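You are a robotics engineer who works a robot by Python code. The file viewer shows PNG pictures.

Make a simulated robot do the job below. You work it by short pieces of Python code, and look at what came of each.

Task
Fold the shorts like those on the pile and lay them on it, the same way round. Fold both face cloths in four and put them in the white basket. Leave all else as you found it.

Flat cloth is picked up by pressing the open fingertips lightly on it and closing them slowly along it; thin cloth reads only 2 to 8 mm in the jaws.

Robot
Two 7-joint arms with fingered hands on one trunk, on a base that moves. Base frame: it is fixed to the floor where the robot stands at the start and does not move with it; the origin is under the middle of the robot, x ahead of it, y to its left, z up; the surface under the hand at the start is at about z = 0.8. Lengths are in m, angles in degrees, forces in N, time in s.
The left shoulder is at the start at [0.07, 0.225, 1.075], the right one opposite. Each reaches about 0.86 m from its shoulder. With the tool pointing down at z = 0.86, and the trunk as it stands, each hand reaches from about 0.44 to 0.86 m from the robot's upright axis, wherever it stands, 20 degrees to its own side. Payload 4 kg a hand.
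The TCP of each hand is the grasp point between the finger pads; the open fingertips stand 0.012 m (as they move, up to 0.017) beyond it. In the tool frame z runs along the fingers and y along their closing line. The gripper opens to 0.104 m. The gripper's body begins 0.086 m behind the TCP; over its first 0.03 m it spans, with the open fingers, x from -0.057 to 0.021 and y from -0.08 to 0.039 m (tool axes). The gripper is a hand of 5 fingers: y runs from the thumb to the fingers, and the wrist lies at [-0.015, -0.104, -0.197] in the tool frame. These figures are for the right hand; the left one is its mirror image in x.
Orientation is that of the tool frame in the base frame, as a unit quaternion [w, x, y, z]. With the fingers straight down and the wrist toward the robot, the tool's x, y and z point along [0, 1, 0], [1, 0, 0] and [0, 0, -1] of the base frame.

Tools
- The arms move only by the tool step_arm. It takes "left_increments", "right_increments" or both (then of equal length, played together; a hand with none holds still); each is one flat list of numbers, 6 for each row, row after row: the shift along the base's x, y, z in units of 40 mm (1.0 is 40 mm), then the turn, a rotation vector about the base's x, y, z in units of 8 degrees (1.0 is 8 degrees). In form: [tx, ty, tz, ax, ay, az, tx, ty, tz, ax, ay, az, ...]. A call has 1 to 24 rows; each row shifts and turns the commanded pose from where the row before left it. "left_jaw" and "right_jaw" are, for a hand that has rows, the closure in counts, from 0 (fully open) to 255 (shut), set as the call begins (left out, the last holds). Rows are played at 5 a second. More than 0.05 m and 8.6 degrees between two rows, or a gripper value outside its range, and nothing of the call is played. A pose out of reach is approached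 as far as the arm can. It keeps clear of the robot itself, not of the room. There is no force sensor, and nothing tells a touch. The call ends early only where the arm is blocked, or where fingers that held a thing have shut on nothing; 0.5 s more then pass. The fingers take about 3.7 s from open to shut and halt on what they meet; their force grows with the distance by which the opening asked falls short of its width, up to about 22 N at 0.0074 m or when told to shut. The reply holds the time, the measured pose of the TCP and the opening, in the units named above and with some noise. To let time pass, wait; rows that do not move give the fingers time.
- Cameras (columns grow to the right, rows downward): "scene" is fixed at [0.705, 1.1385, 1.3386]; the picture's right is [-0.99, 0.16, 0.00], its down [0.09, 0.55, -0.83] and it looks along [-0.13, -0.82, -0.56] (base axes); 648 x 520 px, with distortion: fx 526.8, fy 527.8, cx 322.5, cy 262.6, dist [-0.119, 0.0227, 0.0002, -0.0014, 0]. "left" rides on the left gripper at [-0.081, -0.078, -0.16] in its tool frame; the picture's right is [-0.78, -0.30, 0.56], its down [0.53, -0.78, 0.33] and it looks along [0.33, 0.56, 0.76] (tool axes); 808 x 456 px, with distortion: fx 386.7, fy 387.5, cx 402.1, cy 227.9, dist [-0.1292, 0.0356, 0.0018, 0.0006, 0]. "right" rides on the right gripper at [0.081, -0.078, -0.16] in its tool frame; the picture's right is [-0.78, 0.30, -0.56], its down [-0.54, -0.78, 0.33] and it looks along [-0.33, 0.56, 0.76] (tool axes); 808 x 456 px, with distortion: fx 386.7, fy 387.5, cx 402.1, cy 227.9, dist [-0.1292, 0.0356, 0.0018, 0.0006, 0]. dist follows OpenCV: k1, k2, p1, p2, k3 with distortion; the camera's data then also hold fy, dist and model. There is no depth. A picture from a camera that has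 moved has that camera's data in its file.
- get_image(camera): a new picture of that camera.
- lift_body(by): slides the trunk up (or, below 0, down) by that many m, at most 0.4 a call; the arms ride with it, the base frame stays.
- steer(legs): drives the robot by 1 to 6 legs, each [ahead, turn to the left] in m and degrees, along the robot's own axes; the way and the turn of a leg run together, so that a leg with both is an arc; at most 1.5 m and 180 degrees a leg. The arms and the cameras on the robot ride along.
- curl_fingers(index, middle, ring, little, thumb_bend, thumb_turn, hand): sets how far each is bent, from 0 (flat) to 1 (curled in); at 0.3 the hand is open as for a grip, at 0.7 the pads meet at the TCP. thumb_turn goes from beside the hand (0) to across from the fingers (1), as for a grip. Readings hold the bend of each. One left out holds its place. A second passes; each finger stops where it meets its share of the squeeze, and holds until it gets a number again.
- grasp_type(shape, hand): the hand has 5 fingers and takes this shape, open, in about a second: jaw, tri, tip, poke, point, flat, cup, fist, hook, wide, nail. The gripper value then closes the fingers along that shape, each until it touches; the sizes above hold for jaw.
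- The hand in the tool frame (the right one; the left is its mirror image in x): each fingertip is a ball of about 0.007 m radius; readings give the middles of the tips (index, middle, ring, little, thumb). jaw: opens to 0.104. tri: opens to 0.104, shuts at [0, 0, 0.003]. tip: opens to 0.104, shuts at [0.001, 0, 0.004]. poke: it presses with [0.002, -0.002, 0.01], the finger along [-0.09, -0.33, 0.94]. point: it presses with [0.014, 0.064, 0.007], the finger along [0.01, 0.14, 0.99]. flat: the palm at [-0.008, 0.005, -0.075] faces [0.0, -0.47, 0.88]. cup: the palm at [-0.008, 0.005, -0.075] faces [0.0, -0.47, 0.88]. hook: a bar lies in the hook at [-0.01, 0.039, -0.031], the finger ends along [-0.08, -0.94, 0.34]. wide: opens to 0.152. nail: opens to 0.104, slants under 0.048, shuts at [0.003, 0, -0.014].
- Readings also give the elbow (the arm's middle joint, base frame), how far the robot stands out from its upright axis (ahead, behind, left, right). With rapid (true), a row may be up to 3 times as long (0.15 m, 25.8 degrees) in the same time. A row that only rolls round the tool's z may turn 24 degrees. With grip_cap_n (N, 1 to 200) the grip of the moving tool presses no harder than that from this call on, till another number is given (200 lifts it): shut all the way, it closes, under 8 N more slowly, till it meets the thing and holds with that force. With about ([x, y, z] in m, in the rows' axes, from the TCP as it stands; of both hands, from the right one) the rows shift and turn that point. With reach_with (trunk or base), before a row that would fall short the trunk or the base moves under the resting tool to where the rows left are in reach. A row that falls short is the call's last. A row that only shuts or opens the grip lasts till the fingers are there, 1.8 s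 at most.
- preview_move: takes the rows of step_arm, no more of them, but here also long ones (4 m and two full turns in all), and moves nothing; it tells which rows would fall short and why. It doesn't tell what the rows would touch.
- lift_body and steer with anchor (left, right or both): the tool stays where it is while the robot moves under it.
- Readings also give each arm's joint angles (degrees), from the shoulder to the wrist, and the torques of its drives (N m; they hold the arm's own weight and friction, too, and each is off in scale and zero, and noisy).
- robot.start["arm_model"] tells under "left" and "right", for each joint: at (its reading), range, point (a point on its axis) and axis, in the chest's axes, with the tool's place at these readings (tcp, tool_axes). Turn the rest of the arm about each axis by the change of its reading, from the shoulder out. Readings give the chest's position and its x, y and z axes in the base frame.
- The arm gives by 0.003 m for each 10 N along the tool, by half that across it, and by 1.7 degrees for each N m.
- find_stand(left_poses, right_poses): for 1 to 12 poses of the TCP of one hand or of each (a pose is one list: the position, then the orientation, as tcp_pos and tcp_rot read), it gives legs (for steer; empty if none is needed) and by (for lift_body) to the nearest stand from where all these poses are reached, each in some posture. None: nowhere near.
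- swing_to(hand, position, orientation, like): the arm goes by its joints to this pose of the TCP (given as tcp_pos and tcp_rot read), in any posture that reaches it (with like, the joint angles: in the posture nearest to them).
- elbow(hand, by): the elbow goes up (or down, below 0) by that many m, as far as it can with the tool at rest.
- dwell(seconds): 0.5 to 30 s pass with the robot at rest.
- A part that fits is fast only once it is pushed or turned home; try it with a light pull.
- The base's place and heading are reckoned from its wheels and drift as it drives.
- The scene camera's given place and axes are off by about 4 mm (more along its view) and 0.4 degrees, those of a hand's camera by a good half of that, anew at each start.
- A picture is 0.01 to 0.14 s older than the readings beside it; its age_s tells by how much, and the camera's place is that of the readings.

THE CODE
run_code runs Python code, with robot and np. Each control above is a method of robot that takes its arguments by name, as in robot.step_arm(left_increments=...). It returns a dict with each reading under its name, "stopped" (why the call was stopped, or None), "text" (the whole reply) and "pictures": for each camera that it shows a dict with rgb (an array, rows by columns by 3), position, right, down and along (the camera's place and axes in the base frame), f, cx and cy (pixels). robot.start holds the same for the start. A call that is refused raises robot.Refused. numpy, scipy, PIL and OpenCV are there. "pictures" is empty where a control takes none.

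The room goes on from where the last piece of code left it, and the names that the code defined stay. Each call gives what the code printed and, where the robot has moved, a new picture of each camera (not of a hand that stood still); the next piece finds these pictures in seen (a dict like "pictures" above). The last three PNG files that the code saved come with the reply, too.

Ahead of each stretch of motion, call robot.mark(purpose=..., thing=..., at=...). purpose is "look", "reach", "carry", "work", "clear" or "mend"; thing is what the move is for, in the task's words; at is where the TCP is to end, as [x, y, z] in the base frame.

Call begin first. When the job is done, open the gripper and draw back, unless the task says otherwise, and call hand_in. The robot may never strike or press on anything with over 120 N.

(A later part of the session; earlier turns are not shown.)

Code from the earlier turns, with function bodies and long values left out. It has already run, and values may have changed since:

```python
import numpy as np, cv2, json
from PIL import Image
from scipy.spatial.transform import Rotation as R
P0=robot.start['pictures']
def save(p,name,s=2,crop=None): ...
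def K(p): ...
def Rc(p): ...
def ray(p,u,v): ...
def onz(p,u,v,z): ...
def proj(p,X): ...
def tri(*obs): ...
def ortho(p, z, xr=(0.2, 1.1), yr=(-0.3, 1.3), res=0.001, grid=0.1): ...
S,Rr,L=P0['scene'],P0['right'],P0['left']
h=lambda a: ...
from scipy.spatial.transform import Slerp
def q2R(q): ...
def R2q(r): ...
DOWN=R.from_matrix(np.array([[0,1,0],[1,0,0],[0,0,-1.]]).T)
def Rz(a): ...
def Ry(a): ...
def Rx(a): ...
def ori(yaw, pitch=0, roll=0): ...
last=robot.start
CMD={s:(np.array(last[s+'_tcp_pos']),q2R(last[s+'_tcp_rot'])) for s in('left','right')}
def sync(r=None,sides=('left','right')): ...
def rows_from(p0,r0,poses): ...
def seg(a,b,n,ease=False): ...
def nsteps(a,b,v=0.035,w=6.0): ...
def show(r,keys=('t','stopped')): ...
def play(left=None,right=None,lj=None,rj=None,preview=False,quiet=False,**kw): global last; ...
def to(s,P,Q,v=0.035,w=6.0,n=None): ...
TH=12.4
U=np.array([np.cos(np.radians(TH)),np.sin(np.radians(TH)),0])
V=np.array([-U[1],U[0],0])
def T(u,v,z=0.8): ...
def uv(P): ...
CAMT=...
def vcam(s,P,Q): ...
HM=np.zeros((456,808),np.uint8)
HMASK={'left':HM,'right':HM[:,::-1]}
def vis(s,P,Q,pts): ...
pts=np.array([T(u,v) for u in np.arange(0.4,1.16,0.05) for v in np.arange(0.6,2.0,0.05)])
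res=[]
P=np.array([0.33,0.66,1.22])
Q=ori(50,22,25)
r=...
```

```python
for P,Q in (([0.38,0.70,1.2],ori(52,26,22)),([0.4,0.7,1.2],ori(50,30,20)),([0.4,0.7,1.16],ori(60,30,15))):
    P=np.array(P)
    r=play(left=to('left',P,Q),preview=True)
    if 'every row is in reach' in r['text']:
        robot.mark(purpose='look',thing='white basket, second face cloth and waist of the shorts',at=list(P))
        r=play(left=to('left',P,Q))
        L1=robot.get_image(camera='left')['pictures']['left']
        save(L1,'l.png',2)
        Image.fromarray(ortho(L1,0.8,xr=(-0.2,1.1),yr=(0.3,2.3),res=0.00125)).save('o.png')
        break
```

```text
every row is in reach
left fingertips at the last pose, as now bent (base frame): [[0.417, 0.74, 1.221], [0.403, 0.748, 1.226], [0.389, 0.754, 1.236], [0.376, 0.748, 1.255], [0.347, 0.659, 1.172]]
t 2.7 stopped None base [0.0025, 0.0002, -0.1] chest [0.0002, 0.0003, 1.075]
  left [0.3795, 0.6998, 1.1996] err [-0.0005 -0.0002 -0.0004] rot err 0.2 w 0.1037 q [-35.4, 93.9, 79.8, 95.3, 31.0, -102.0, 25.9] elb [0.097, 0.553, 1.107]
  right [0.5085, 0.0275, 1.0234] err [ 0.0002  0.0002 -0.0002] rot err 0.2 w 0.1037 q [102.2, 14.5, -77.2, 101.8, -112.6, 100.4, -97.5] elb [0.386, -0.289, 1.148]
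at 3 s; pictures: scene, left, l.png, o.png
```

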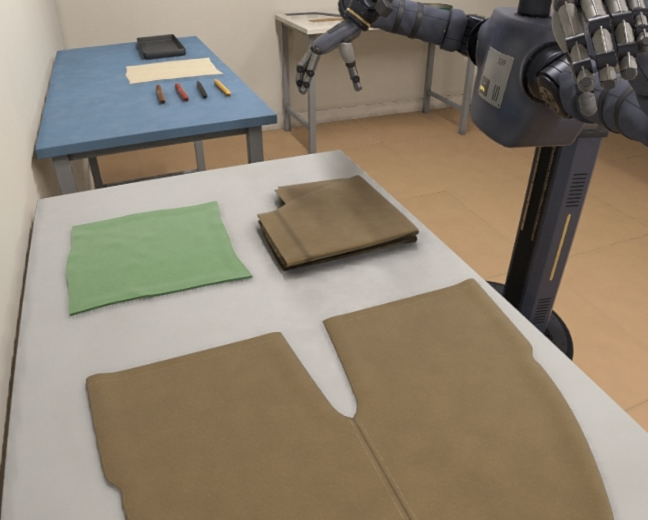

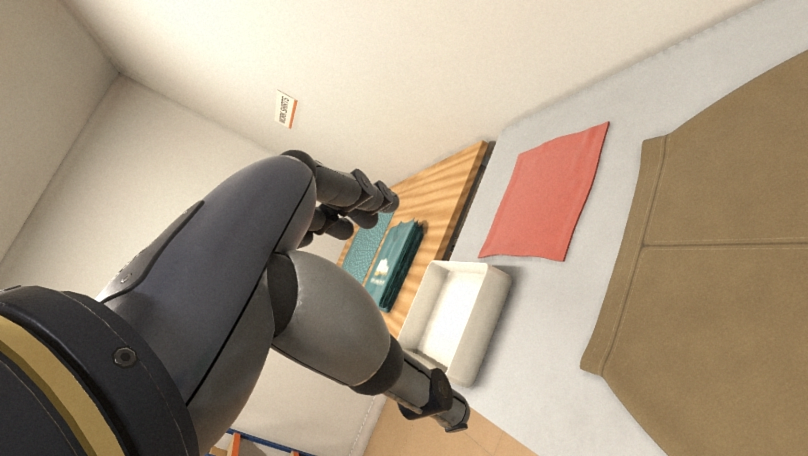

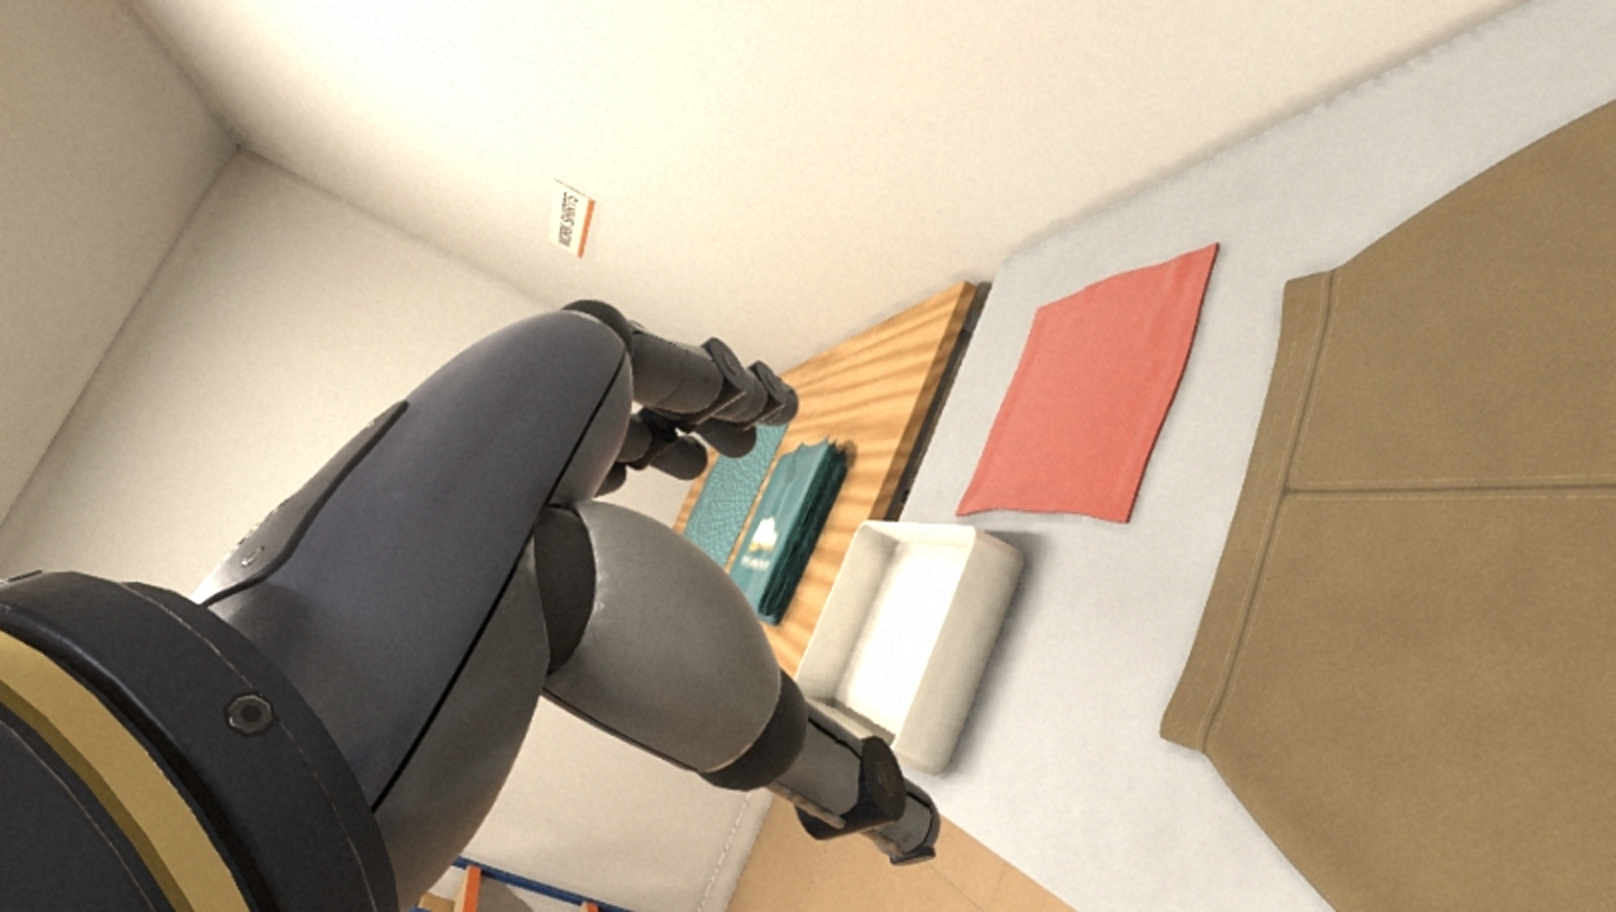

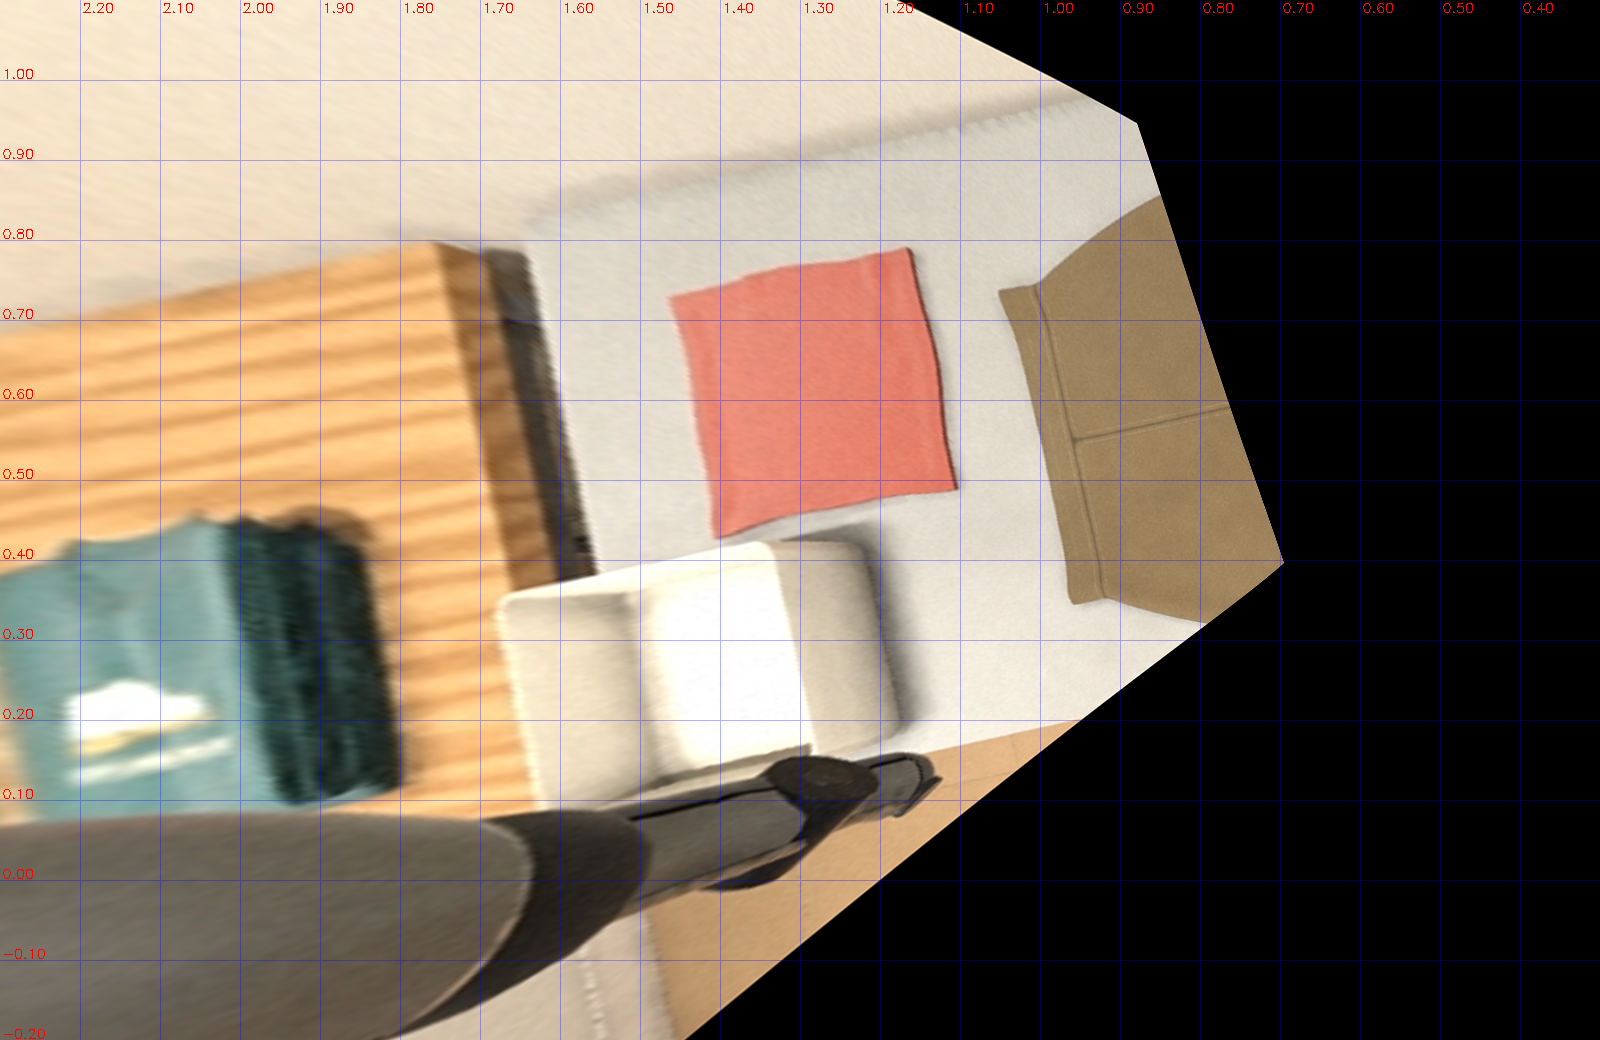

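```python
def orthoT(p,z=0.8,ur=(0.3,1.2),vr=(-0.3,1.5),res=0.001,grid=0.1,raw=False):
    us=np.arange(ur[1],ur[0],-res);vs=np.arange(vr[1],vr[0],-res)
    Vv,Uu=np.meshgrid(vs,us);P=Uu.reshape(-1,1)*U+Vv.reshape(-1,1)*V+np.array([0,0,z])
    q=proj(p,P).astype(np.float32)
    im=np.ascontiguousarray(cv2.remap(p['rgb'],q[:,0].reshape(Uu.shape),q[:,1].reshape(Uu.shape),cv2.INTER_CUBIC))
    if raw: return im
    return gridT(im,ur,vr,res,grid)
def gridT(im,ur,vr,res,grid=0.1):
    im=im.copy();ov=im.copy()
    for x in np.arange(np.ceil(ur[0]/grid-1e-6)*grid,ur[1],grid):
        r=int(round((ur[1]-x)/res));cv2.line(ov,(0,r),(im.shape[1],r),(0,0,255),1)
        for i in(im,ov):cv2.putText(i,'%.2f'%x,(2,r-2),0,0.45,(255,0,0),1)
    for y in np.arange(np.ceil(vr[0]/grid-1e-6)*grid,vr[1],grid):
        c=int(round((vr[1]-y)/res));cv2.line(ov,(c,0),(c,im.shape[0]),(0,0,255),1)
        for i in(im,ov):cv2.putText(i,'%.2f'%y,(c+2,12),0,0.45,(255,0,0),1)
    return cv2.addWeighted(im,0.7,ov,0.3,0)
S1=seen['scene']
a=orthoT(S1,0.802,raw=True);b=orthoT(L1,0.802,raw=True)
m=(b.sum(2)>0)
comp=np.where(m[...,None],b,a)
Image.fromarray(gridT(comp,(0.3,1.2),(-0.3,1.5),0.001)).save('o.png')
a=orthoT(Rr,0.825,(0.4,0.8),(-0.12,0.3),0.0005,0.05);b=orthoT(L,0.825,(0.4,0.8),(-0.12,0.3),0.0005,0.05)
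Image.fromarray(np.hstack([b,a])).save('p.png')
# average several scene frames for a sharper view of the pile
fr=[robot.get_image(camera='scene')['pictures']['scene']['rgb'].astype(float) for _ in range(4)]
av=np.mean(fr,0);av=(255*(av/255)**0.6).astype(np.uint8)
save(av,'s.png',8,(245,160,430,285))
for n,px in dict(wFar=(1286,282),wNear=(1161,735),wbFar=(1335,269),wbNear=(1203,751),seam=(1285,490),rFR=(1218,243),rNR=(1127,521),rNL=(957,514),rFL=(1037,308),tabFL=(1003,262)).items(): print(n,uv(onz(L1,h(px[0]),h(px[1]),0.802)))
for z in (0.86,0.88,0.9):
  print(z,[uv(onz(L1,h(a),h(b),z)) for a,b in((975,526),(866,520),(890,745))])
print([uv(onz(L1,h(a),h(b),0.8)) for a,b in((1025,555),(940,775))])
```

```text
wFar [0.9427 0.8678 0.802 ]
wNear [0.5439 0.8597 0.802 ]
wbFar [0.9416 0.8211 0.802 ]
wbNear [0.5429 0.8198 0.802 ]
seam [0.7426 0.8161 0.802 ]
rFR [1.0194 0.9652 0.802 ]
rNR [0.7151 0.9718 0.802 ]
rNL [0.7194 1.2743 0.802 ]
rFL [1.024 1.27  0.802]
tabFL [1.1523 1.4242 0.802 ]
0.86 [array([0.6807, 1.1231, 0.86  ]), array([0.6825, 1.403 , 0.86  ]), array([0.4417, 1.1213, 0.86  ])]
0.88 [array([0.6726, 1.0889, 0.88  ]), array([0.6744, 1.3552, 0.88  ]), array([0.4453, 1.0872, 0.88  ])]
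0.9 [array([0.6645, 1.0547, 0.9   ]), array([0.6662, 1.3074, 0.9   ]), array([0.4488, 1.0531, 0.9   ])]
[array([0.6744, 1.1077, 0.8   ]), array([0.4328, 1.1102, 0.8   ])]
at 3 s; pictures: o.png, p.png, s.png
```

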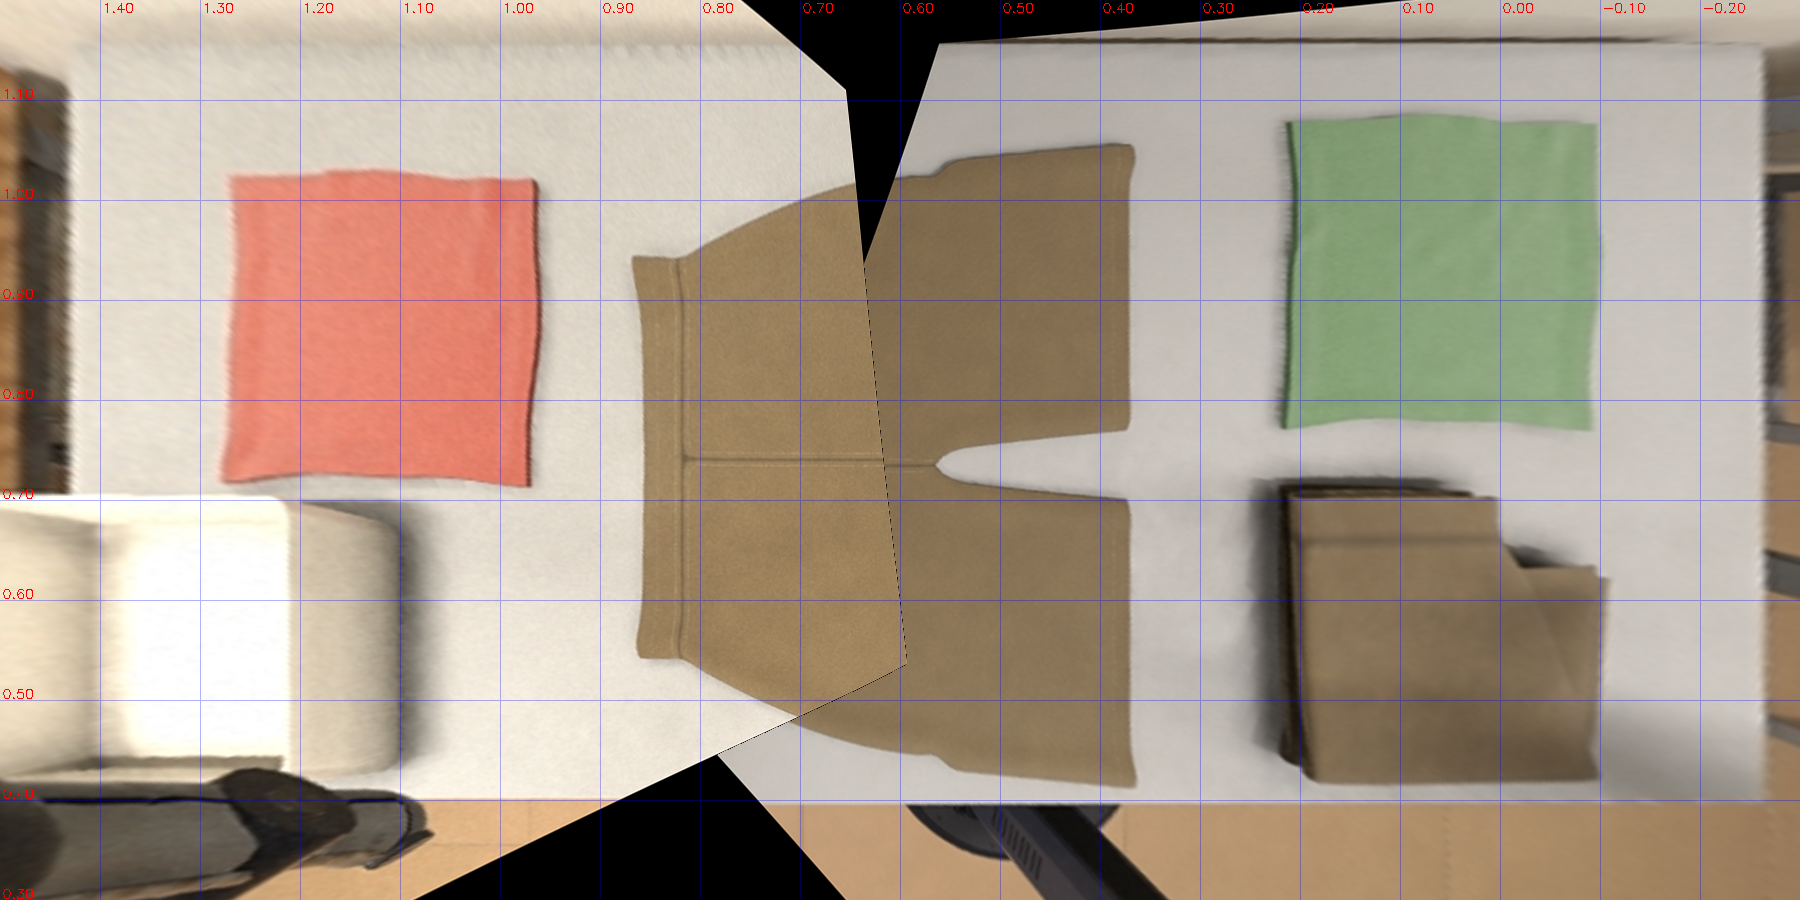

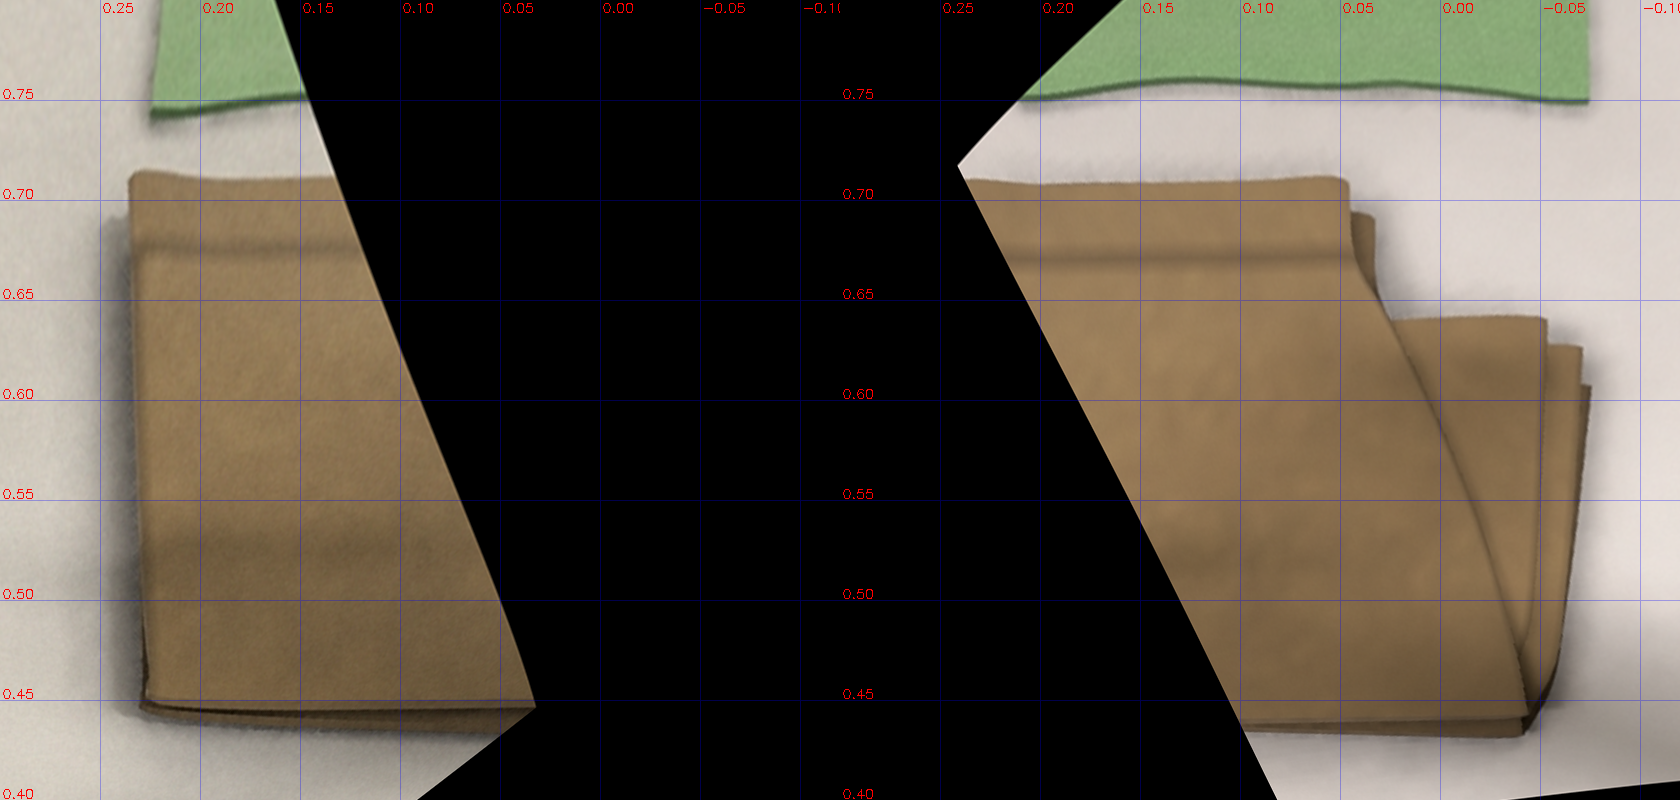

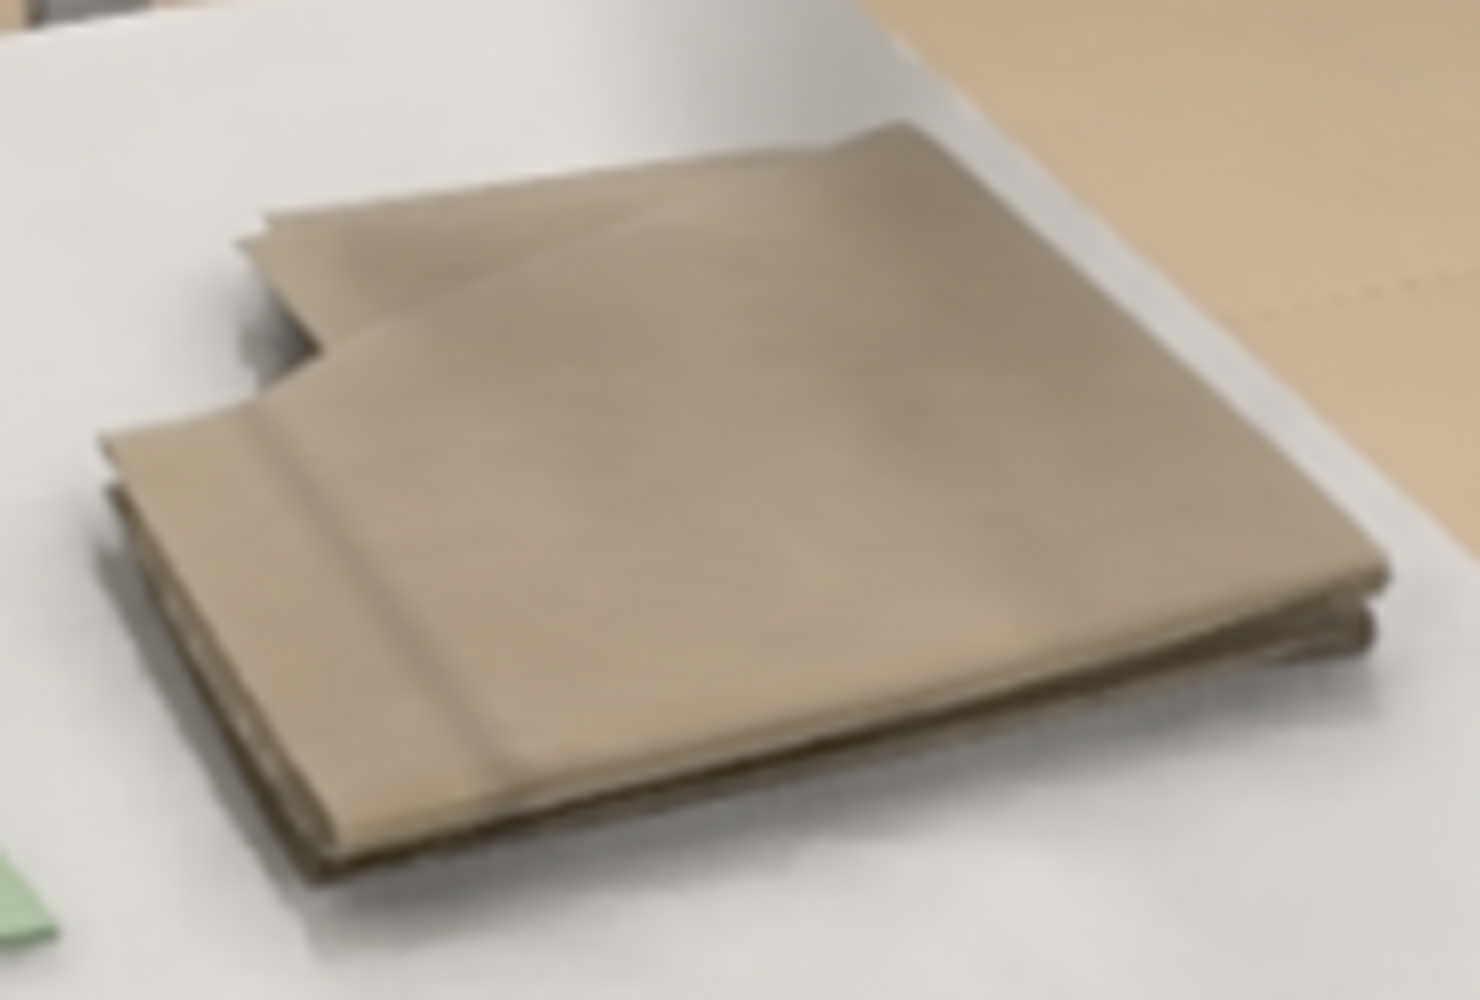

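```python
AM=robot.start['arm_model']
def fk(s,q,allp=False):
    m=AM[s];Rm=np.eye(3);t=np.zeros(3);pts=[];axs=[]
    for i in range(7):
        p=np.array(m['point'][i]);a=np.array(m['axis'][i]);a=a/np.linalg.norm(a)
        pts.append(Rm@p+t);axs.append(Rm@a)
        Ri=R.from_rotvec(a*np.radians(q[i]-m['at'][i])).as_matrix()
        t=t+Rm@(p-Ri@p);Rm=Rm@Ri
    P=Rm@np.array(m['tcp'])+t;O=Rm@np.array(m['tool_axes']).T
    return (P,O,np.array(pts),np.array(axs)) if allp else (P,O)
print(fk('left',last['left_joint angles'])[0]+np.array(last['chest position']),last['left_tcp_pos'])
print(fk('left',last['left_joint angles'],True)[2].round(3))
im=S1['rgb'].copy();im=cv2.resize(im,None,fx=3,fy=3,interpolation=cv2.INTER_CUBIC)
def mk(X,c,t=None):
    q=proj(S1,X)[0]*3+1;cv2.circle(im,tuple(q.astype(int)),3,c,-1)
    if t:cv2.putText(im,t,tuple(q.astype(int)+4),0,0.45,c,1)
for z in np.arange(0.1,1.3,0.1):
    mk([0,0,z],(255,0,0),'%.1f'%z)
    mk([0.1,0,z],(0,255,0));mk([-0.1,0,z],(0,255,255))
for a in range(0,360,10): mk([0.27*np.cos(np.radians(a)),0.27*np.sin(np.radians(a)),0.0],(255,255,0))
Image.fromarray(im[0:1200,1200:]).save('s.png')
print('leg foot',uv(onz(L,h(1565),h(400),0.0)))
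print('base rim',[onz(L,h(1526),h(790),z).round(3) for z in(0.1,0.15,0.2,0.25,0.3)])
```

```text
[0.37915807 0.6995507  1.19985645] [0.3795, 0.6998, 1.1996]
[[0.07  0.155 0.   ]
 [0.07  0.225 0.   ]
 [0.074 0.324 0.006]
 [0.097 0.553 0.032]
 [0.169 0.557 0.103]
 [0.318 0.523 0.249]
 [0.334 0.571 0.226]]
leg foot [ 0.4544 -0.2053  0.    ]
base rim [array([0.153, 0.221, 0.1  ]), array([0.157, 0.229, 0.15 ]), array([0.162, 0.236, 0.2  ]), array([0.166, 0.243, 0.25 ]), array([0.17 , 0.251, 0.3  ])]
at 3 s; pictures: s.png
```

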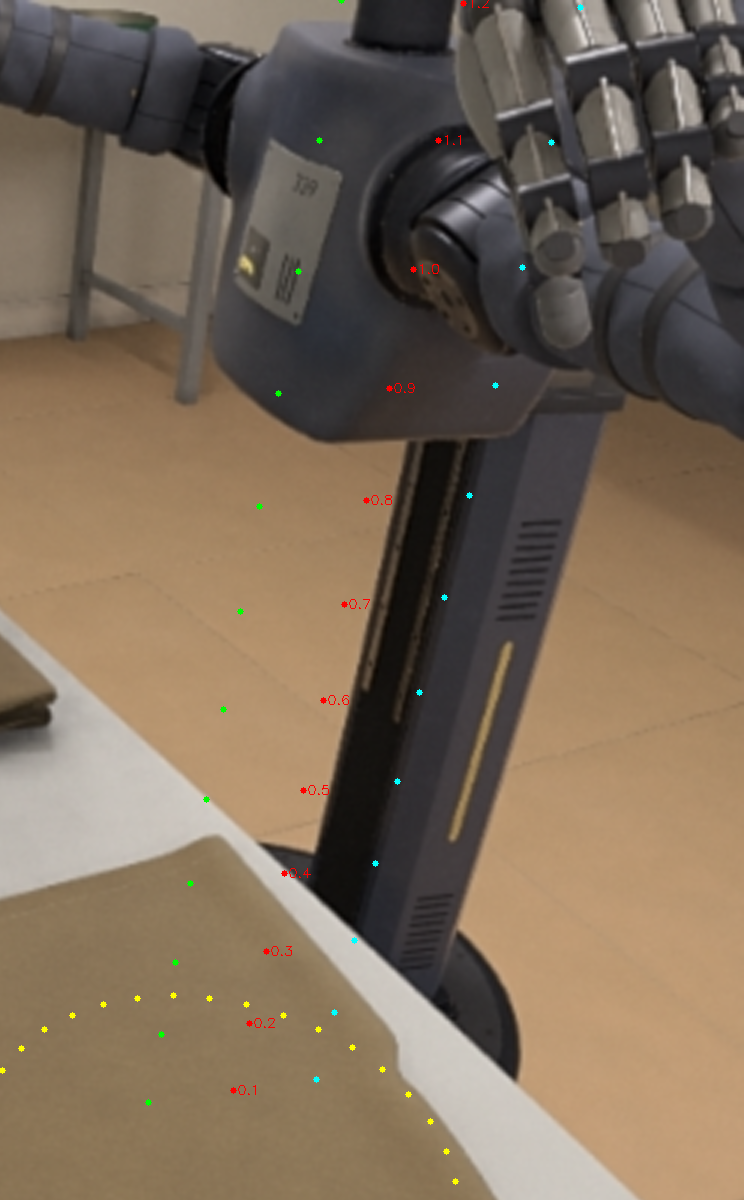

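```python
from scipy.optimize import least_squares
class Arm:
    def __init__(s,side):
        m=AM[side];s.p=np.array(m['point']);s.a=np.array(m['axis']);s.a/=np.linalg.norm(s.a,axis=1)[:,None]
        s.at=np.radians(m['at']);s.lo,s.hi=np.radians(m['range']).T;s.tcp=np.array(m['tcp']);s.O=R.from_matrix(np.array(m['tool_axes']).T).as_matrix()
        s.Kx=[np.array([[0,-a[2],a[1]],[a[2],0,-a[0]],[-a[1],a[0],0]]) for a in s.a];s.K2=[k@k for k in s.Kx];s.side=side
    def fk(s,q):
        Rm=np.eye(3);t=np.zeros(3);pts=np.zeros((7,3));ax=np.zeros((7,3))
        for i in range(7):
            pts[i]=Rm@s.p[i]+t;ax[i]=Rm@s.a[i];d=q[i]-s.at[i]
            Ri=np.eye(3)+np.sin(d)*s.Kx[i]+(1-np.cos(d))*s.K2[i]
            t=t+Rm@(s.p[i]-Ri@s.p[i]);Rm=Rm@Ri
        P=Rm@s.tcp+t
        return P,Rm@s.O,pts,ax,np.vstack([np.cross(ax,P-pts).T,ax.T])
    def ik(s,P,O,q0,it=60):
        q=q0.copy();mid=(s.lo+s.hi)/2;hw=(s.hi-s.lo)/2
        for k in range(it):
            p,o,pts,ax,J=s.fk(q);e=np.r_[P-p,0.3*R.from_matrix(O@o.T).as_rotvec()];J=J.copy();J[3:]*=0.3
            Ji=J.T@np.linalg.inv(J@J.T+1e-4*np.eye(6));x=(q-mid)/hw
            g=-x**5*0.3*(k<it-8)
            dq=Ji@e+(np.eye(7)-Ji@J)@g;n=np.abs(dq).max()
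            if n>0.3:dq*=0.3/n
            q=np.clip(q+dq,s.lo,s.hi)
        p,o,pts,ax,J=s.fk(q);err=np.linalg.norm(np.r_[P-p,0.3*R.from_matrix(O@o.T).as_rotvec()])
        return q,err,np.degrees(np.minimum(q-s.lo,s.hi-q)).min(),pts
ARM={s:Arm(s) for s in('left','right')}
QS={'left':np.radians([60,50,77,90,70,-80,60]),'right':np.radians([60,50,-77,90,-70,80,-60])}
def rel(base,lift,P,Q):
    # base=(u,v,heading) in table frame; P in table coords (u,v,z); Q in table frame
    Rb=Rz(-base[2]);return Rb.apply(np.array(P)-[base[0],base[1],1.075+lift]),Rb*Q
def test(side,base,lift,poses,verbose=False):
    q=QS[side];worst=99
    for P,Q in poses:
        p,o=rel(base,lift,P,Q);q,err,mg,pts=ARM[side].ik(p,o.as_matrix(),q,40)
        sc=mg if err<0.002 else -err*1000
        worst=min(worst,sc)
        if verbose:print('  ',side,np.round(P,2),np.degrees(q).round(0),'err %.3f mg %.0f'%(err,mg),'elbow z %.2f'%(pts[3][2]+1.075+lift))
    return round(worst,1)
print('fold1 start')
for lift in(0,0.08,0.16):
  for bu in(-0.05,0,0.05,0.1):
    b=(bu,0.62,0)
    print(lift,bu,test('right',b,lift,[((0.44,0.405,0.815),ori(0)),((0.6,0.405,1.05),ori(0))]),test('left',b,lift,[((0.565,0.82,0.815),ori(0)),((0.6,0.82,0.93),ori(0))]))
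print('fold1 end')
for lift in(0,0.08,0.16):
  for bu in(0.25,0.3,0.35):
    b=(bu,0.62,0)
    print(lift,bu,test('right',b,lift,[((0.88,0.405,1.05),ori(0)),((1.04,0.405,0.825),ori(0,-25))]),test('left',b,lift,[((0.87,0.82,0.93),ori(0)),((0.93,0.82,0.825),ori(0,-25))]))
print('pinch')
for lift in(0,0.08):
 for hd in(20,35,50,65):
  for bv in(0.1,0.2,0.3,0.4):
    b=(0.33,bv,hd)
    print(lift,b,test('right',b,lift,[((1.0,0.575,0.815),ori(90)),((0.95,0.5,1.12),ori(80))]),test('left',b,lift,[((0.765,0.575,0.815),ori(90)),((0.72,0.53,1.12),ori(80))]))
```

```text
fold1 start
0 -0.05 17.0 22.9
0 0 7.1 19.1
0 0.05 -20.1 16.4
0 0.1 -107.2 12.0
0.08 -0.05 15.6 26.9
0.08 0 10.4 24.5
0.08 0.05 4.3 23.2
0.08 0.1 -36.0 17.5
0.16 -0.05 4.6 31.4
0.16 0 -9.1 28.6
0.16 0.05 -51.4 25.1
0.16 0.1 -99.9 21.5
fold1 end
0 0.25 -76.1 26.2
0 0.3 -42.3 26.2
0 0.35 14.7 22.8
0.08 0.25 -86.4 22.6
0.08 0.3 -43.8 21.0
0.08 0.35 12.7 20.7
0.16 0.25 -106.8 27.6
0.16 0.3 -50.9 23.1
0.16 0.35 3.6 19.2
pinch
0 (0.33, 0.1, 20) -339.1 -47.7
0 (0.33, 0.2, 20) -357.0 -161.7
0 (0.33, 0.3, 20) -557.6 -271.1
0 (0.33, 0.4, 20) -322.9 -379.6
0 (0.33, 0.1, 35) -331.1 -121.6
0 (0.33, 0.2, 35) -316.8 -244.9
0 (0.33, 0.3, 35) -254.8 -366.8
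0 (0.33, 0.4, 35) -241.2 -487.2
0 (0.33, 0.1, 50) -647.7 10.1
0 (0.33, 0.2, 50) -222.5 0.1
0 (0.33, 0.3, 50) -198.2 -39.7
0 (0.33, 0.4, 50) -217.2 -161.3
0 (0.33, 0.1, 65) -224.1 -109.4
0 (0.33, 0.2, 65) -178.5 -112.3
0 (0.33, 0.3, 65) -191.2 -188.7
0 (0.33, 0.4, 65) -252.6 -712.3
0.08 (0.33, 0.1, 20) -359.1 -33.4
0.08 (0.33, 0.2, 20) -360.1 -140.3
0.08 (0.33, 0.3, 20) -354.5 -242.3
0.08 (0.33, 0.4, 20) -413.7 -343.5
0.08 (0.33, 0.1, 35) -340.3 -90.7
0.08 (0.33, 0.2, 35) -319.5 -199.2
0.08 (0.33, 0.3, 35) -307.1 -306.8
0.08 (0.33, 0.4, 35) -278.7 -414.6
0.08 (0.33, 0.1, 50) -297.0 9.5
0.08 (0.33, 0.2, 50) -271.1 5.0
0.08 (0.33, 0.3, 50) -231.4 -33.7
0.08 (0.33, 0.4, 50) -249.6 -144.3
0.08 (0.33, 0.1, 65) -287.5 -148.5
0.08 (0.33, 0.2, 65) -210.6 -137.8
0.08 (0.33, 0.3, 65) -219.7 -199.0
0.08 (0.33, 0.4, 65) -310.4 -468.3
at 3 s; pictures: none, as the robot has not moved
```

```python
rng=np.random.default_rng(0)
def sols(side,base,lift,P,Q,n=25):
    A=ARM[side];p,o=rel(base,lift,P,Q);out=[]
    for i in range(n):
        q,err,mg,pts=A.ik(p,o.as_matrix(),rng.uniform(A.lo,A.hi),60)
        if err<0.002: out.append((round(mg),tuple(np.degrees(q).round(0).astype(int).tolist()),(pts[3]+[0,0,1.075+lift]).round(2).tolist()))
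    out.sort(reverse=True);return out
for side,b,P,Q in(('right',(0.33,0.3,50),(1.0,0.575,0.815),ori(90)),('left',(0.33,0.3,50),(0.765,0.575,0.815),ori(90)),('right',(0.0,0.62,0),(0.44,0.405,0.815),ori(0)),('left',(0.0,0.62,0),(0.565,0.82,0.815),ori(0)),('right',(0.35,0.62,0),(1.04,0.405,0.825),ori(0,-25))):
    print(side,b,P)
    for s_ in sols(side,b,0,P,Q)[::3]:print('   ',s_)
test('right',(0.33,0.3,50),0,[((1.0,0.575,0.815),ori(90)),((0.95,0.5,1.12),ori(80))],True)
```

```text
right (0.33, 0.3, 50) (1.0, 0.575, 0.815)
    (57, (70, 54, -69, 73, 94, -58, -29), [0.27, -0.48, 1.01])
    (23, (86, 56, -95, 73, -71, 48, 149), [0.27, -0.49, 1.06])
    (10, (92, -13, 104, 73, -59, -85, -104), [0.4, -0.17, 1.08])
    (4, (-62, 141, 21, 73, -4, 30, 113), [0.31, -0.43, 1.18])
left (0.33, 0.3, 50) (0.765, 0.575, 0.815)
    (2, (91, -21, -103, 69, 68, -101, 129), [0.37, 0.09, 1.08])
    (1, (96, -22, -109, 69, -105, 96, -50), [0.37, 0.08, 1.1])
right (0.0, 0.62, 0) (0.44, 0.405, 0.815)
    (7, (80, 66, -93, 137, -139, 75, -101), [0.22, -0.52, 1.05])
    (7, (72, 65, -84, 137, 41, -77, 76), [0.22, -0.52, 1.03])
    (7, (45, 61, -54, 137, 38, -86, 66), [0.2, -0.51, 0.96])
    (7, (28, 51, -34, 137, 34, -94, 54), [0.19, -0.47, 0.89])
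    (7, (-52, 132, 30, 137, -140, 54, -74), [0.26, -0.47, 1.2])
left (0.0, 0.62, 0) (0.565, 0.82, 0.815)
    (33, (87, 51, -97, 111, -131, 66, -110), [0.29, 0.47, 1.06])
    (33, (85, 52, -95, 111, -131, 67, -111), [0.29, 0.47, 1.05])
    (33, (60, 48, -63, 111, 42, -79, 57), [0.28, 0.46, 0.97])
    (14, (29, 12, -11, 111, 10, -101, 14), [0.24, 0.29, 0.8])
right (0.35, 0.62, 0) (1.04, 0.405, 0.825)
    (35, (84, 21, -80, 43, 76, -80, 22), [0.38, -0.33, 1.04])
    (32, (81, 20, -71, 43, 68, -83, 21), [0.38, -0.32, 1.03])
    (18, (67, -5, 14, 43, -14, -97, -6), [0.38, -0.2, 0.96])
    (15, (88, 21, -92, 43, -94, 76, -157), [0.38, -0.33, 1.06])
    (2, (89, -21, 95, 43, 92, 75, 156), [0.39, -0.13, 1.07])
   right [1.   0.57 0.82] [  67.   52.  -63.   70.  -89.   61. -172.] err 0.198 mg 0 elbow z 1.00
   right [0.95 0.5  1.12] [ 105.   60.  -66.   84.  -84.   90. -172.] err 0.057 mg 0 elbow z 1.13
at 3 s; pictures: none, as the robot has not moved
```

```python
QS={'left':np.radians([65,50,-65,95,50,-75,50]),'right':np.radians([65,50,-65,95,50,-75,50])}
print('pinch')
for lift in(0,0.08):
 for bu in (0.3,0.38):
  for hd in(20,30,40,50):
   print(lift,bu,hd,[(bv,float(test('right',(bu,bv,hd),lift,[((1.0,0.575,0.815),ori(90)),((0.95,0.5,1.12),ori(80))])),float(test('left',(bu,bv,hd),lift,[((0.765,0.575,0.815),ori(90)),((0.72,0.53,1.12),ori(80))]))) for bv in(0.1,0.2,0.3,0.4)])
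print('X fold2')
for bu in (0.2,0.3):
  for hd in(-30,-45,-60):
   print(bu,hd,[(bv,float(test('right',(bu,bv,hd),0.05,[((0.56,0.84,0.815),ori(-90)),((0.56,0.6,1.05),ori(-90)),((0.56,0.32,0.83),ori(-90,20))])),float(test('left',(bu,bv,hd),0.05,[((0.72,0.84,0.815),ori(-90)),((0.72,0.6,1.05),ori(-90)),((0.72,0.32,0.83),ori(-90,20))]))) for bv in(0.9,1.0,1.1,1.2)])
```

```text
pinch
0 0.3 20 [(0.1, -182.7, 8.3), (0.2, -86.7, 8.9), (0.3, -41.3, 9.0), (0.4, 25.7, 7.0)]
0 0.3 30 [(0.1, -136.6, 12.8), (0.2, -62.5, 12.0), (0.3, 16.9, 10.4), (0.4, 27.1, 7.0)]
0 0.3 40 [(0.1, -89.8, 15.4), (0.2, -18.4, 13.7), (0.3, 28.4, 10.9), (0.4, 25.3, -21.0)]
0 0.3 50 [(0.1, -48.0, 11.8), (0.2, 28.8, 7.2), (0.3, 26.1, -23.4), (0.4, 20.5, -141.2)]
0 0.38 20 [(0.1, -130.3, 3.8), (0.2, -42.7, 6.2), (0.3, 25.4, 8.4), (0.4, 30.8, 2.9)]
0 0.38 30 [(0.1, -77.2, 10.5), (0.2, 20.1, 11.0), (0.3, 32.0, 10.9), (0.4, 29.6, 9.0)]
0 0.38 40 [(0.1, -1091.8, 15.0), (0.2, 32.2, 14.2), (0.3, 30.4, 12.6), (0.4, 26.4, 4.4)]
0 0.38 50 [(0.1, 30.4, 17.9), (0.2, 30.4, 16.2), (0.3, 26.8, 8.4), (0.4, 20.4, -41.4)]
0.08 0.3 20 [(0.1, -201.9, 11.6), (0.2, -111.8, 11.6), (0.3, -56.5, 10.4), (0.4, -2.2, 9.9)]
0.08 0.3 30 [(0.1, -156.9, 16.2), (0.2, -80.0, 12.7), (0.3, -1150.0, 10.3), (0.4, 33.2, 7.8)]
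0.08 0.3 40 [(0.1, -1147.1, 18.8), (0.2, -34.0, 14.6), (0.3, 34.4, 10.4), (0.4, 31.9, -20.3)]
0.08 0.3 50 [(0.1, -52.7, 8.4), (0.2, 25.2, 5.3), (0.3, 32.7, -36.5), (0.4, 29.2, -154.2)]
0.08 0.38 20 [(0.1, -155.2, 7.3), (0.2, -60.3, 8.5), (0.3, 21.6, 8.7), (0.4, 36.5, 2.0)]
0.08 0.38 30 [(0.1, -1120.6, 14.1), (0.2, -1110.2, 10.7), (0.3, 37.4, 10.2), (0.4, 35.6, 9.7)]
0.08 0.38 40 [(0.1, -1108.1, 16.4), (0.2, 37.5, 12.1), (0.3, 36.1, 10.2), (0.4, 33.4, 6.3)]
0.08 0.38 50 [(0.1, 15.3, 19.1), (0.2, 36.0, 13.2), (0.3, 33.6, 9.0), (0.4, 31.5, -27.6)]
X fold2
0.2 -30 [(0.9, -16.0, -87.3), (1.0, 3.7, -214.6), (1.1, 12.1, -302.3), (1.2, 5.2, -476.5)]
0.2 -45 [(0.9, -121.4, 20.0), (1.0, 0.3, -132.7), (1.1, 12.3, -232.5), (1.2, -64.2, -342.9)]
0.2 -60 [(0.9, -216.9, 17.8), (1.0, -113.2, -33.3), (1.1, -40.9, -174.5), (1.2, -123.3, -194.4)]
0.3 -30 [(0.9, -75.5, -104.8), (1.0, -77.6, -211.4), (1.1, -14.6, -370.7), (1.2, 6.6, -487.2)]
0.3 -45 [(0.9, -59.9, 4.8), (1.0, -10.2, -61.9), (1.1, 8.2, -130.8), (1.2, 11.6, -316.5)]
0.3 -60 [(0.9, -152.1, -201.4), (1.0, -35.6, 4.1), (1.1, 9.5, -74.6), (1.2, -61.4, -210.1)]
at 3 s; pictures: none, as the robot has not moved
```

```python
for lift in(0,0.06):
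 for bv in (0.40,0.44,0.48):
  print('lift',lift,'bv',bv)
  print('  start',[(bu,float(test('right',(bu,bv,0),lift,[((0.44,0.41,0.815),ori(0)),((0.5,0.41,0.97),ori(0)),((0.6,0.41,1.05),ori(0))])),float(test('left',(bu,bv,0),lift,[((0.555,0.81,0.815),ori(0)),((0.6,0.81,0.93),ori(0))]))) for bu in(0,0.04,0.08)])
  print('  end',[(bu,float(test('right',(bu,bv,0),lift,[((0.88,0.41,1.05),ori(0)),((1.04,0.41,0.825),ori(0,-20))])),float(test('left',(bu,bv,0),lift,[((0.87,0.81,0.93),ori(0)),((0.93,0.81,0.825),ori(0,-20))]))) for bu in(0.33,0.36,0.39)])
  print('  pinch',[(hd,float(test('right',(0.36,bv,hd),lift,[((1.0,0.575,0.815),ori(90)),((1.0,0.575,1.12),ori(90))])),float(test('left',(0.36,bv,hd),lift,[((0.765,0.575,0.815),ori(90)),((0.765,0.575,1.12),ori(90))]))) for hd in(15,22,30,36)])
test('left',(0.36,0.4,28),0,[((0.765,0.575,0.815),ori(90)),((0.765,0.575,1.12),ori(90))],True)
test('right',(0.36,0.4,28),0,[((1.0,0.575,0.815),ori(90)),((1.0,0.575,1.12),ori(90))],True)
```

```text
lift 0 bv 0.4
  start [(0, 23.0, 42.1), (0.04, 16.9, 34.0), (0.08, 11.5, 26.5)]
  end [(0.33, -9.3, 37.8), (0.36, 19.7, 32.6), (0.39, 26.3, 27.0)]
  pinch [(15, 5.6, 2.8), (22, 24.8, 5.7), (30, 25.9, 5.6), (36, 26.0, 5.4)]
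lift 0 bv 0.44
  start [(0, 18.1, 38.1), (0.04, 11.6, 29.8), (0.08, 5.8, 22.1)]
  end [(0.33, 16.8, 34.5), (0.36, 27.2, 28.4), (0.39, 28.5, 22.7)]
  pinch [(15, 22.9, 1.3), (22, 24.5, 4.4), (30, 25.2, 3.9), (36, 25.0, 1.2)]
lift 0 bv 0.48
  start [(0, 13.9, 34.9), (0.04, 7.1, 26.5), (0.08, 0.8, 18.6)]
  end [(0.33, 25.4, 31.3), (0.36, 28.8, 25.1), (0.39, 28.1, 19.2)]
  pinch [(15, 22.6, 0.5), (22, 23.9, 2.6), (30, 24.2, 0.9), (36, 23.6, -37.9)]
lift 0.06 bv 0.4
  start [(0, 19.8, 45.2), (0.04, 15.8, 37.1), (0.08, 11.7, 29.8)]
  end [(0.33, -14.2, 37.9), (0.36, 17.7, 31.9), (0.39, 25.1, 26.2)]
  pinch [(15, 26.9, 1.3), (22, 30.1, 6.6), (30, 30.8, 10.8), (36, 30.8, 8.2)]
lift 0.06 bv 0.44
  start [(0, 20.6, 41.2), (0.04, 15.3, 33.0), (0.08, 9.8, 25.5)]
  end [(0.33, 5.3, 33.8), (0.36, 25.7, 27.7), (0.39, 29.6, 21.9)]
  pinch [(15, 28.7, -4.5), (22, 29.6, 4.6), (30, 30.1, 8.1), (36, 29.8, 2.4)]
lift 0.06 bv 0.48
  start [(0, 17.5, 38.0), (0.04, 11.0, 29.8), (0.08, 5.2, 22.1)]
  end [(0.33, 23.0, 30.5), (0.36, 30.0, 24.3), (0.39, 25.8, 18.4)]
  pinch [(15, 28.0, -10.5), (22, 28.9, 3.6), (30, 29.1, 2.1), (36, 28.5, -31.4)]
   left [0.76 0.57 0.82] [ 104.   -8. -114.   94.   90.  -98.  160.] err 0.000 mg 12 elbow z 1.15
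   left [0.76 0.57 1.12] [ 143.   -6. -109.   78.  120. -109.  130.] err 0.000 mg 6 elbow z 1.33
   right [1.   0.57 0.82] [ 68.  33. -62.  71.  87. -66. -33.] err 0.000 mg 49 elbow z 0.98
   right [1.   0.57 1.12] [105.  25. -67.  52. 102. -89. -29.] err 0.000 mg 26 elbow z 1.16
at 3 s; pictures: none, as the robot has not moved
```

```python
def base_now():
    x,y,hd=last['robot x, y, heading'];a=uv([x,y,0]);return (a[0],a[1],hd-TH)
def W(P): return T(P[0],P[1],P[2])
def WQ(Q): return Rz(TH)*Q
def relpose_world(f,l,z,Q):
    x,y,hd=last['robot x, y, heading'];return Rz(hd).apply([f,l,z])+[x,y,0],Rz(hd)*Q
def like(side,Pw,Qw,seed=None):
    x,y,hd=last['robot x, y, heading'];c=np.array(last['chest position']);Rb=Rz(-hd)
    q,err,mg,pts=ARM[side].ik(Rb.apply(np.array(Pw)-c),(Rb*Qw).as_matrix(),QS[side] if seed is None else np.radians(seed),60)
    return np.degrees(q).round(1).tolist(),err,mg
def swing(side,Pw,Qw,seed=None):
    global last
    q,err,mg=like(side,Pw,Qw,seed);print('like',q,err,mg)
    r=robot.swing_to(hand=side,position=[float(x) for x in Pw],orientation=R2q(Qw),like=q);last=r
    CMD[side]=(np.array(Pw),Qw);show(r);return r
def drive(legs,**kw):
    global last
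    r=robot.steer(legs=[[float(a),float(b)] for a,b in legs],**kw);last=r;sync(r);show(r);print(' base T',np.round(base_now(),4))
    if r['stopped']:print(r['text'])
    return r
robot.mark(purpose='reach',thing='near waist corner of the shorts',at=list(T(0.555,0.79,0.98)))
r=swing('left',*relpose_world(0.49,0.37,0.98,ori(0)))
robot.mark(purpose='reach',thing='near hem corner of the shorts',at=list(T(0.47,0.41,0.98)))
r=swing('right',*relpose_world(0.42,-0.01,0.98,ori(0)))
print(r['text'])
```

```text
like [81.4, 80.2, -61.0, 116.7, 76.3, -78.9, 35.9] 9.347561500825511e-17 27.302135968717902
t 7.2 stopped None base [0.0025, 0.0002, -0.1] chest [0.0002, 0.0001, 1.0761]
  left [0.4934, 0.3694, 0.9799] err [ 0.0003  0.0001 -0.0001] rot err 0.3 w 0.1037 q [-23.6, 104.5, 34.7, 116.5, 84.4, -63.1, 38.6] elb [0.123, 0.542, 1.155]
  right [0.5084, 0.0275, 1.0234] err [ 0.0001  0.0002 -0.0002] rot err 0.2 w 0.1037 q [102.1, 14.5, -77.3, 101.9, -112.7, 100.3, -97.4] elb [0.386, -0.289, 1.148]
like [120.5, 21.8, -97.7, 124.4, 79.2, -85.2, 103.4] 2.0765164915002092e-16 19.631460905295423
t 12.8 stopped None base [0.0025, 0.0002, -0.1] chest [0.0001, 0.0004, 1.0759]
  left [0.4934, 0.3698, 0.9796] err [ 0.0003  0.0005 -0.0004] rot err 0.2 w 0.1037 q [-23.6, 104.4, 34.7, 116.5, 84.4, -63.1, 38.6] elb [0.123, 0.542, 1.155]
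  right [0.4226, -0.0103, 0.9797] err [ 0.0001  0.0002 -0.0003] rot err 0.3 w 0.1037 q [118.3, 22.2, -95.7, 124.4, 78.5, -87.2, 102.8] elb [0.346, -0.332, 1.223]
t: 12.8
left_tcp_pos: [0.4934, 0.3698, 0.9796]
left_tcp_rot: [-0.001, 0.708, 0.707, -0.001]
left_width: 0.1037
left_shape: jaw
left_bend: [0.3, 0.3, 0.3, 0.3, 0.3, 0.97]
left_fingertips: [[-0.0066, 0.0575, 0.0038], [0.011, 0.0596, 0.0045], [0.0278, 0.0598, -0.0002], [0.0433, 0.0574, -0.0195], [0.0002, -0.0591, 0.0016]]
left_joint angles: [-23.6, 104.4, 34.7, 116.5, 84.4, -63.1, 38.6]
left_joint torques: [8.12, 11.06, 6.54, -1.7, -0.5, 0.59, 0.08]
left_elbow: [0.123, 0.542, 1.155]
right_tcp_pos: [0.4226, -0.0103, 0.9797]
right_tcp_rot: [-0.001, 0.708, 0.707, -0.002]
right_width: 0.1037
right_shape: jaw
right_bend: [0.3, 0.3, 0.3, 0.3, 0.3, 0.97]
right_fingertips: [[0.0061, 0.0579, 0.0034], [-0.0118, 0.059, 0.004], [-0.0285, 0.0591, -0.0004], [-0.0428, 0.0572, -0.0195], [-0.0003, -0.0593, 0.0021]]
right_joint angles: [118.3, 22.2, -95.7, 124.4, 78.5, -87.2, 102.8]
right_joint torques: [10.83, 0.78, 8.92, -2.49, -0.79, -0.21, -0.15]
right_elbow: [0.346, -0.332, 1.223]
trunk travel left (down, up): [-0.571, 0.369]
robot x, y, heading: [0.0025, 0.0002, -0.1]
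stands out: [0.57, 0.27, 0.62, 0.39]
chest position: [0.0001, 0.0004, 1.0759]
chest axes: [[1.0, 0.0, -0.0001], [0.0, 1.0, -0.0004], [0.0001, 0.0004, 1.0]]
at 13 s; pictures: scene, right, left
```

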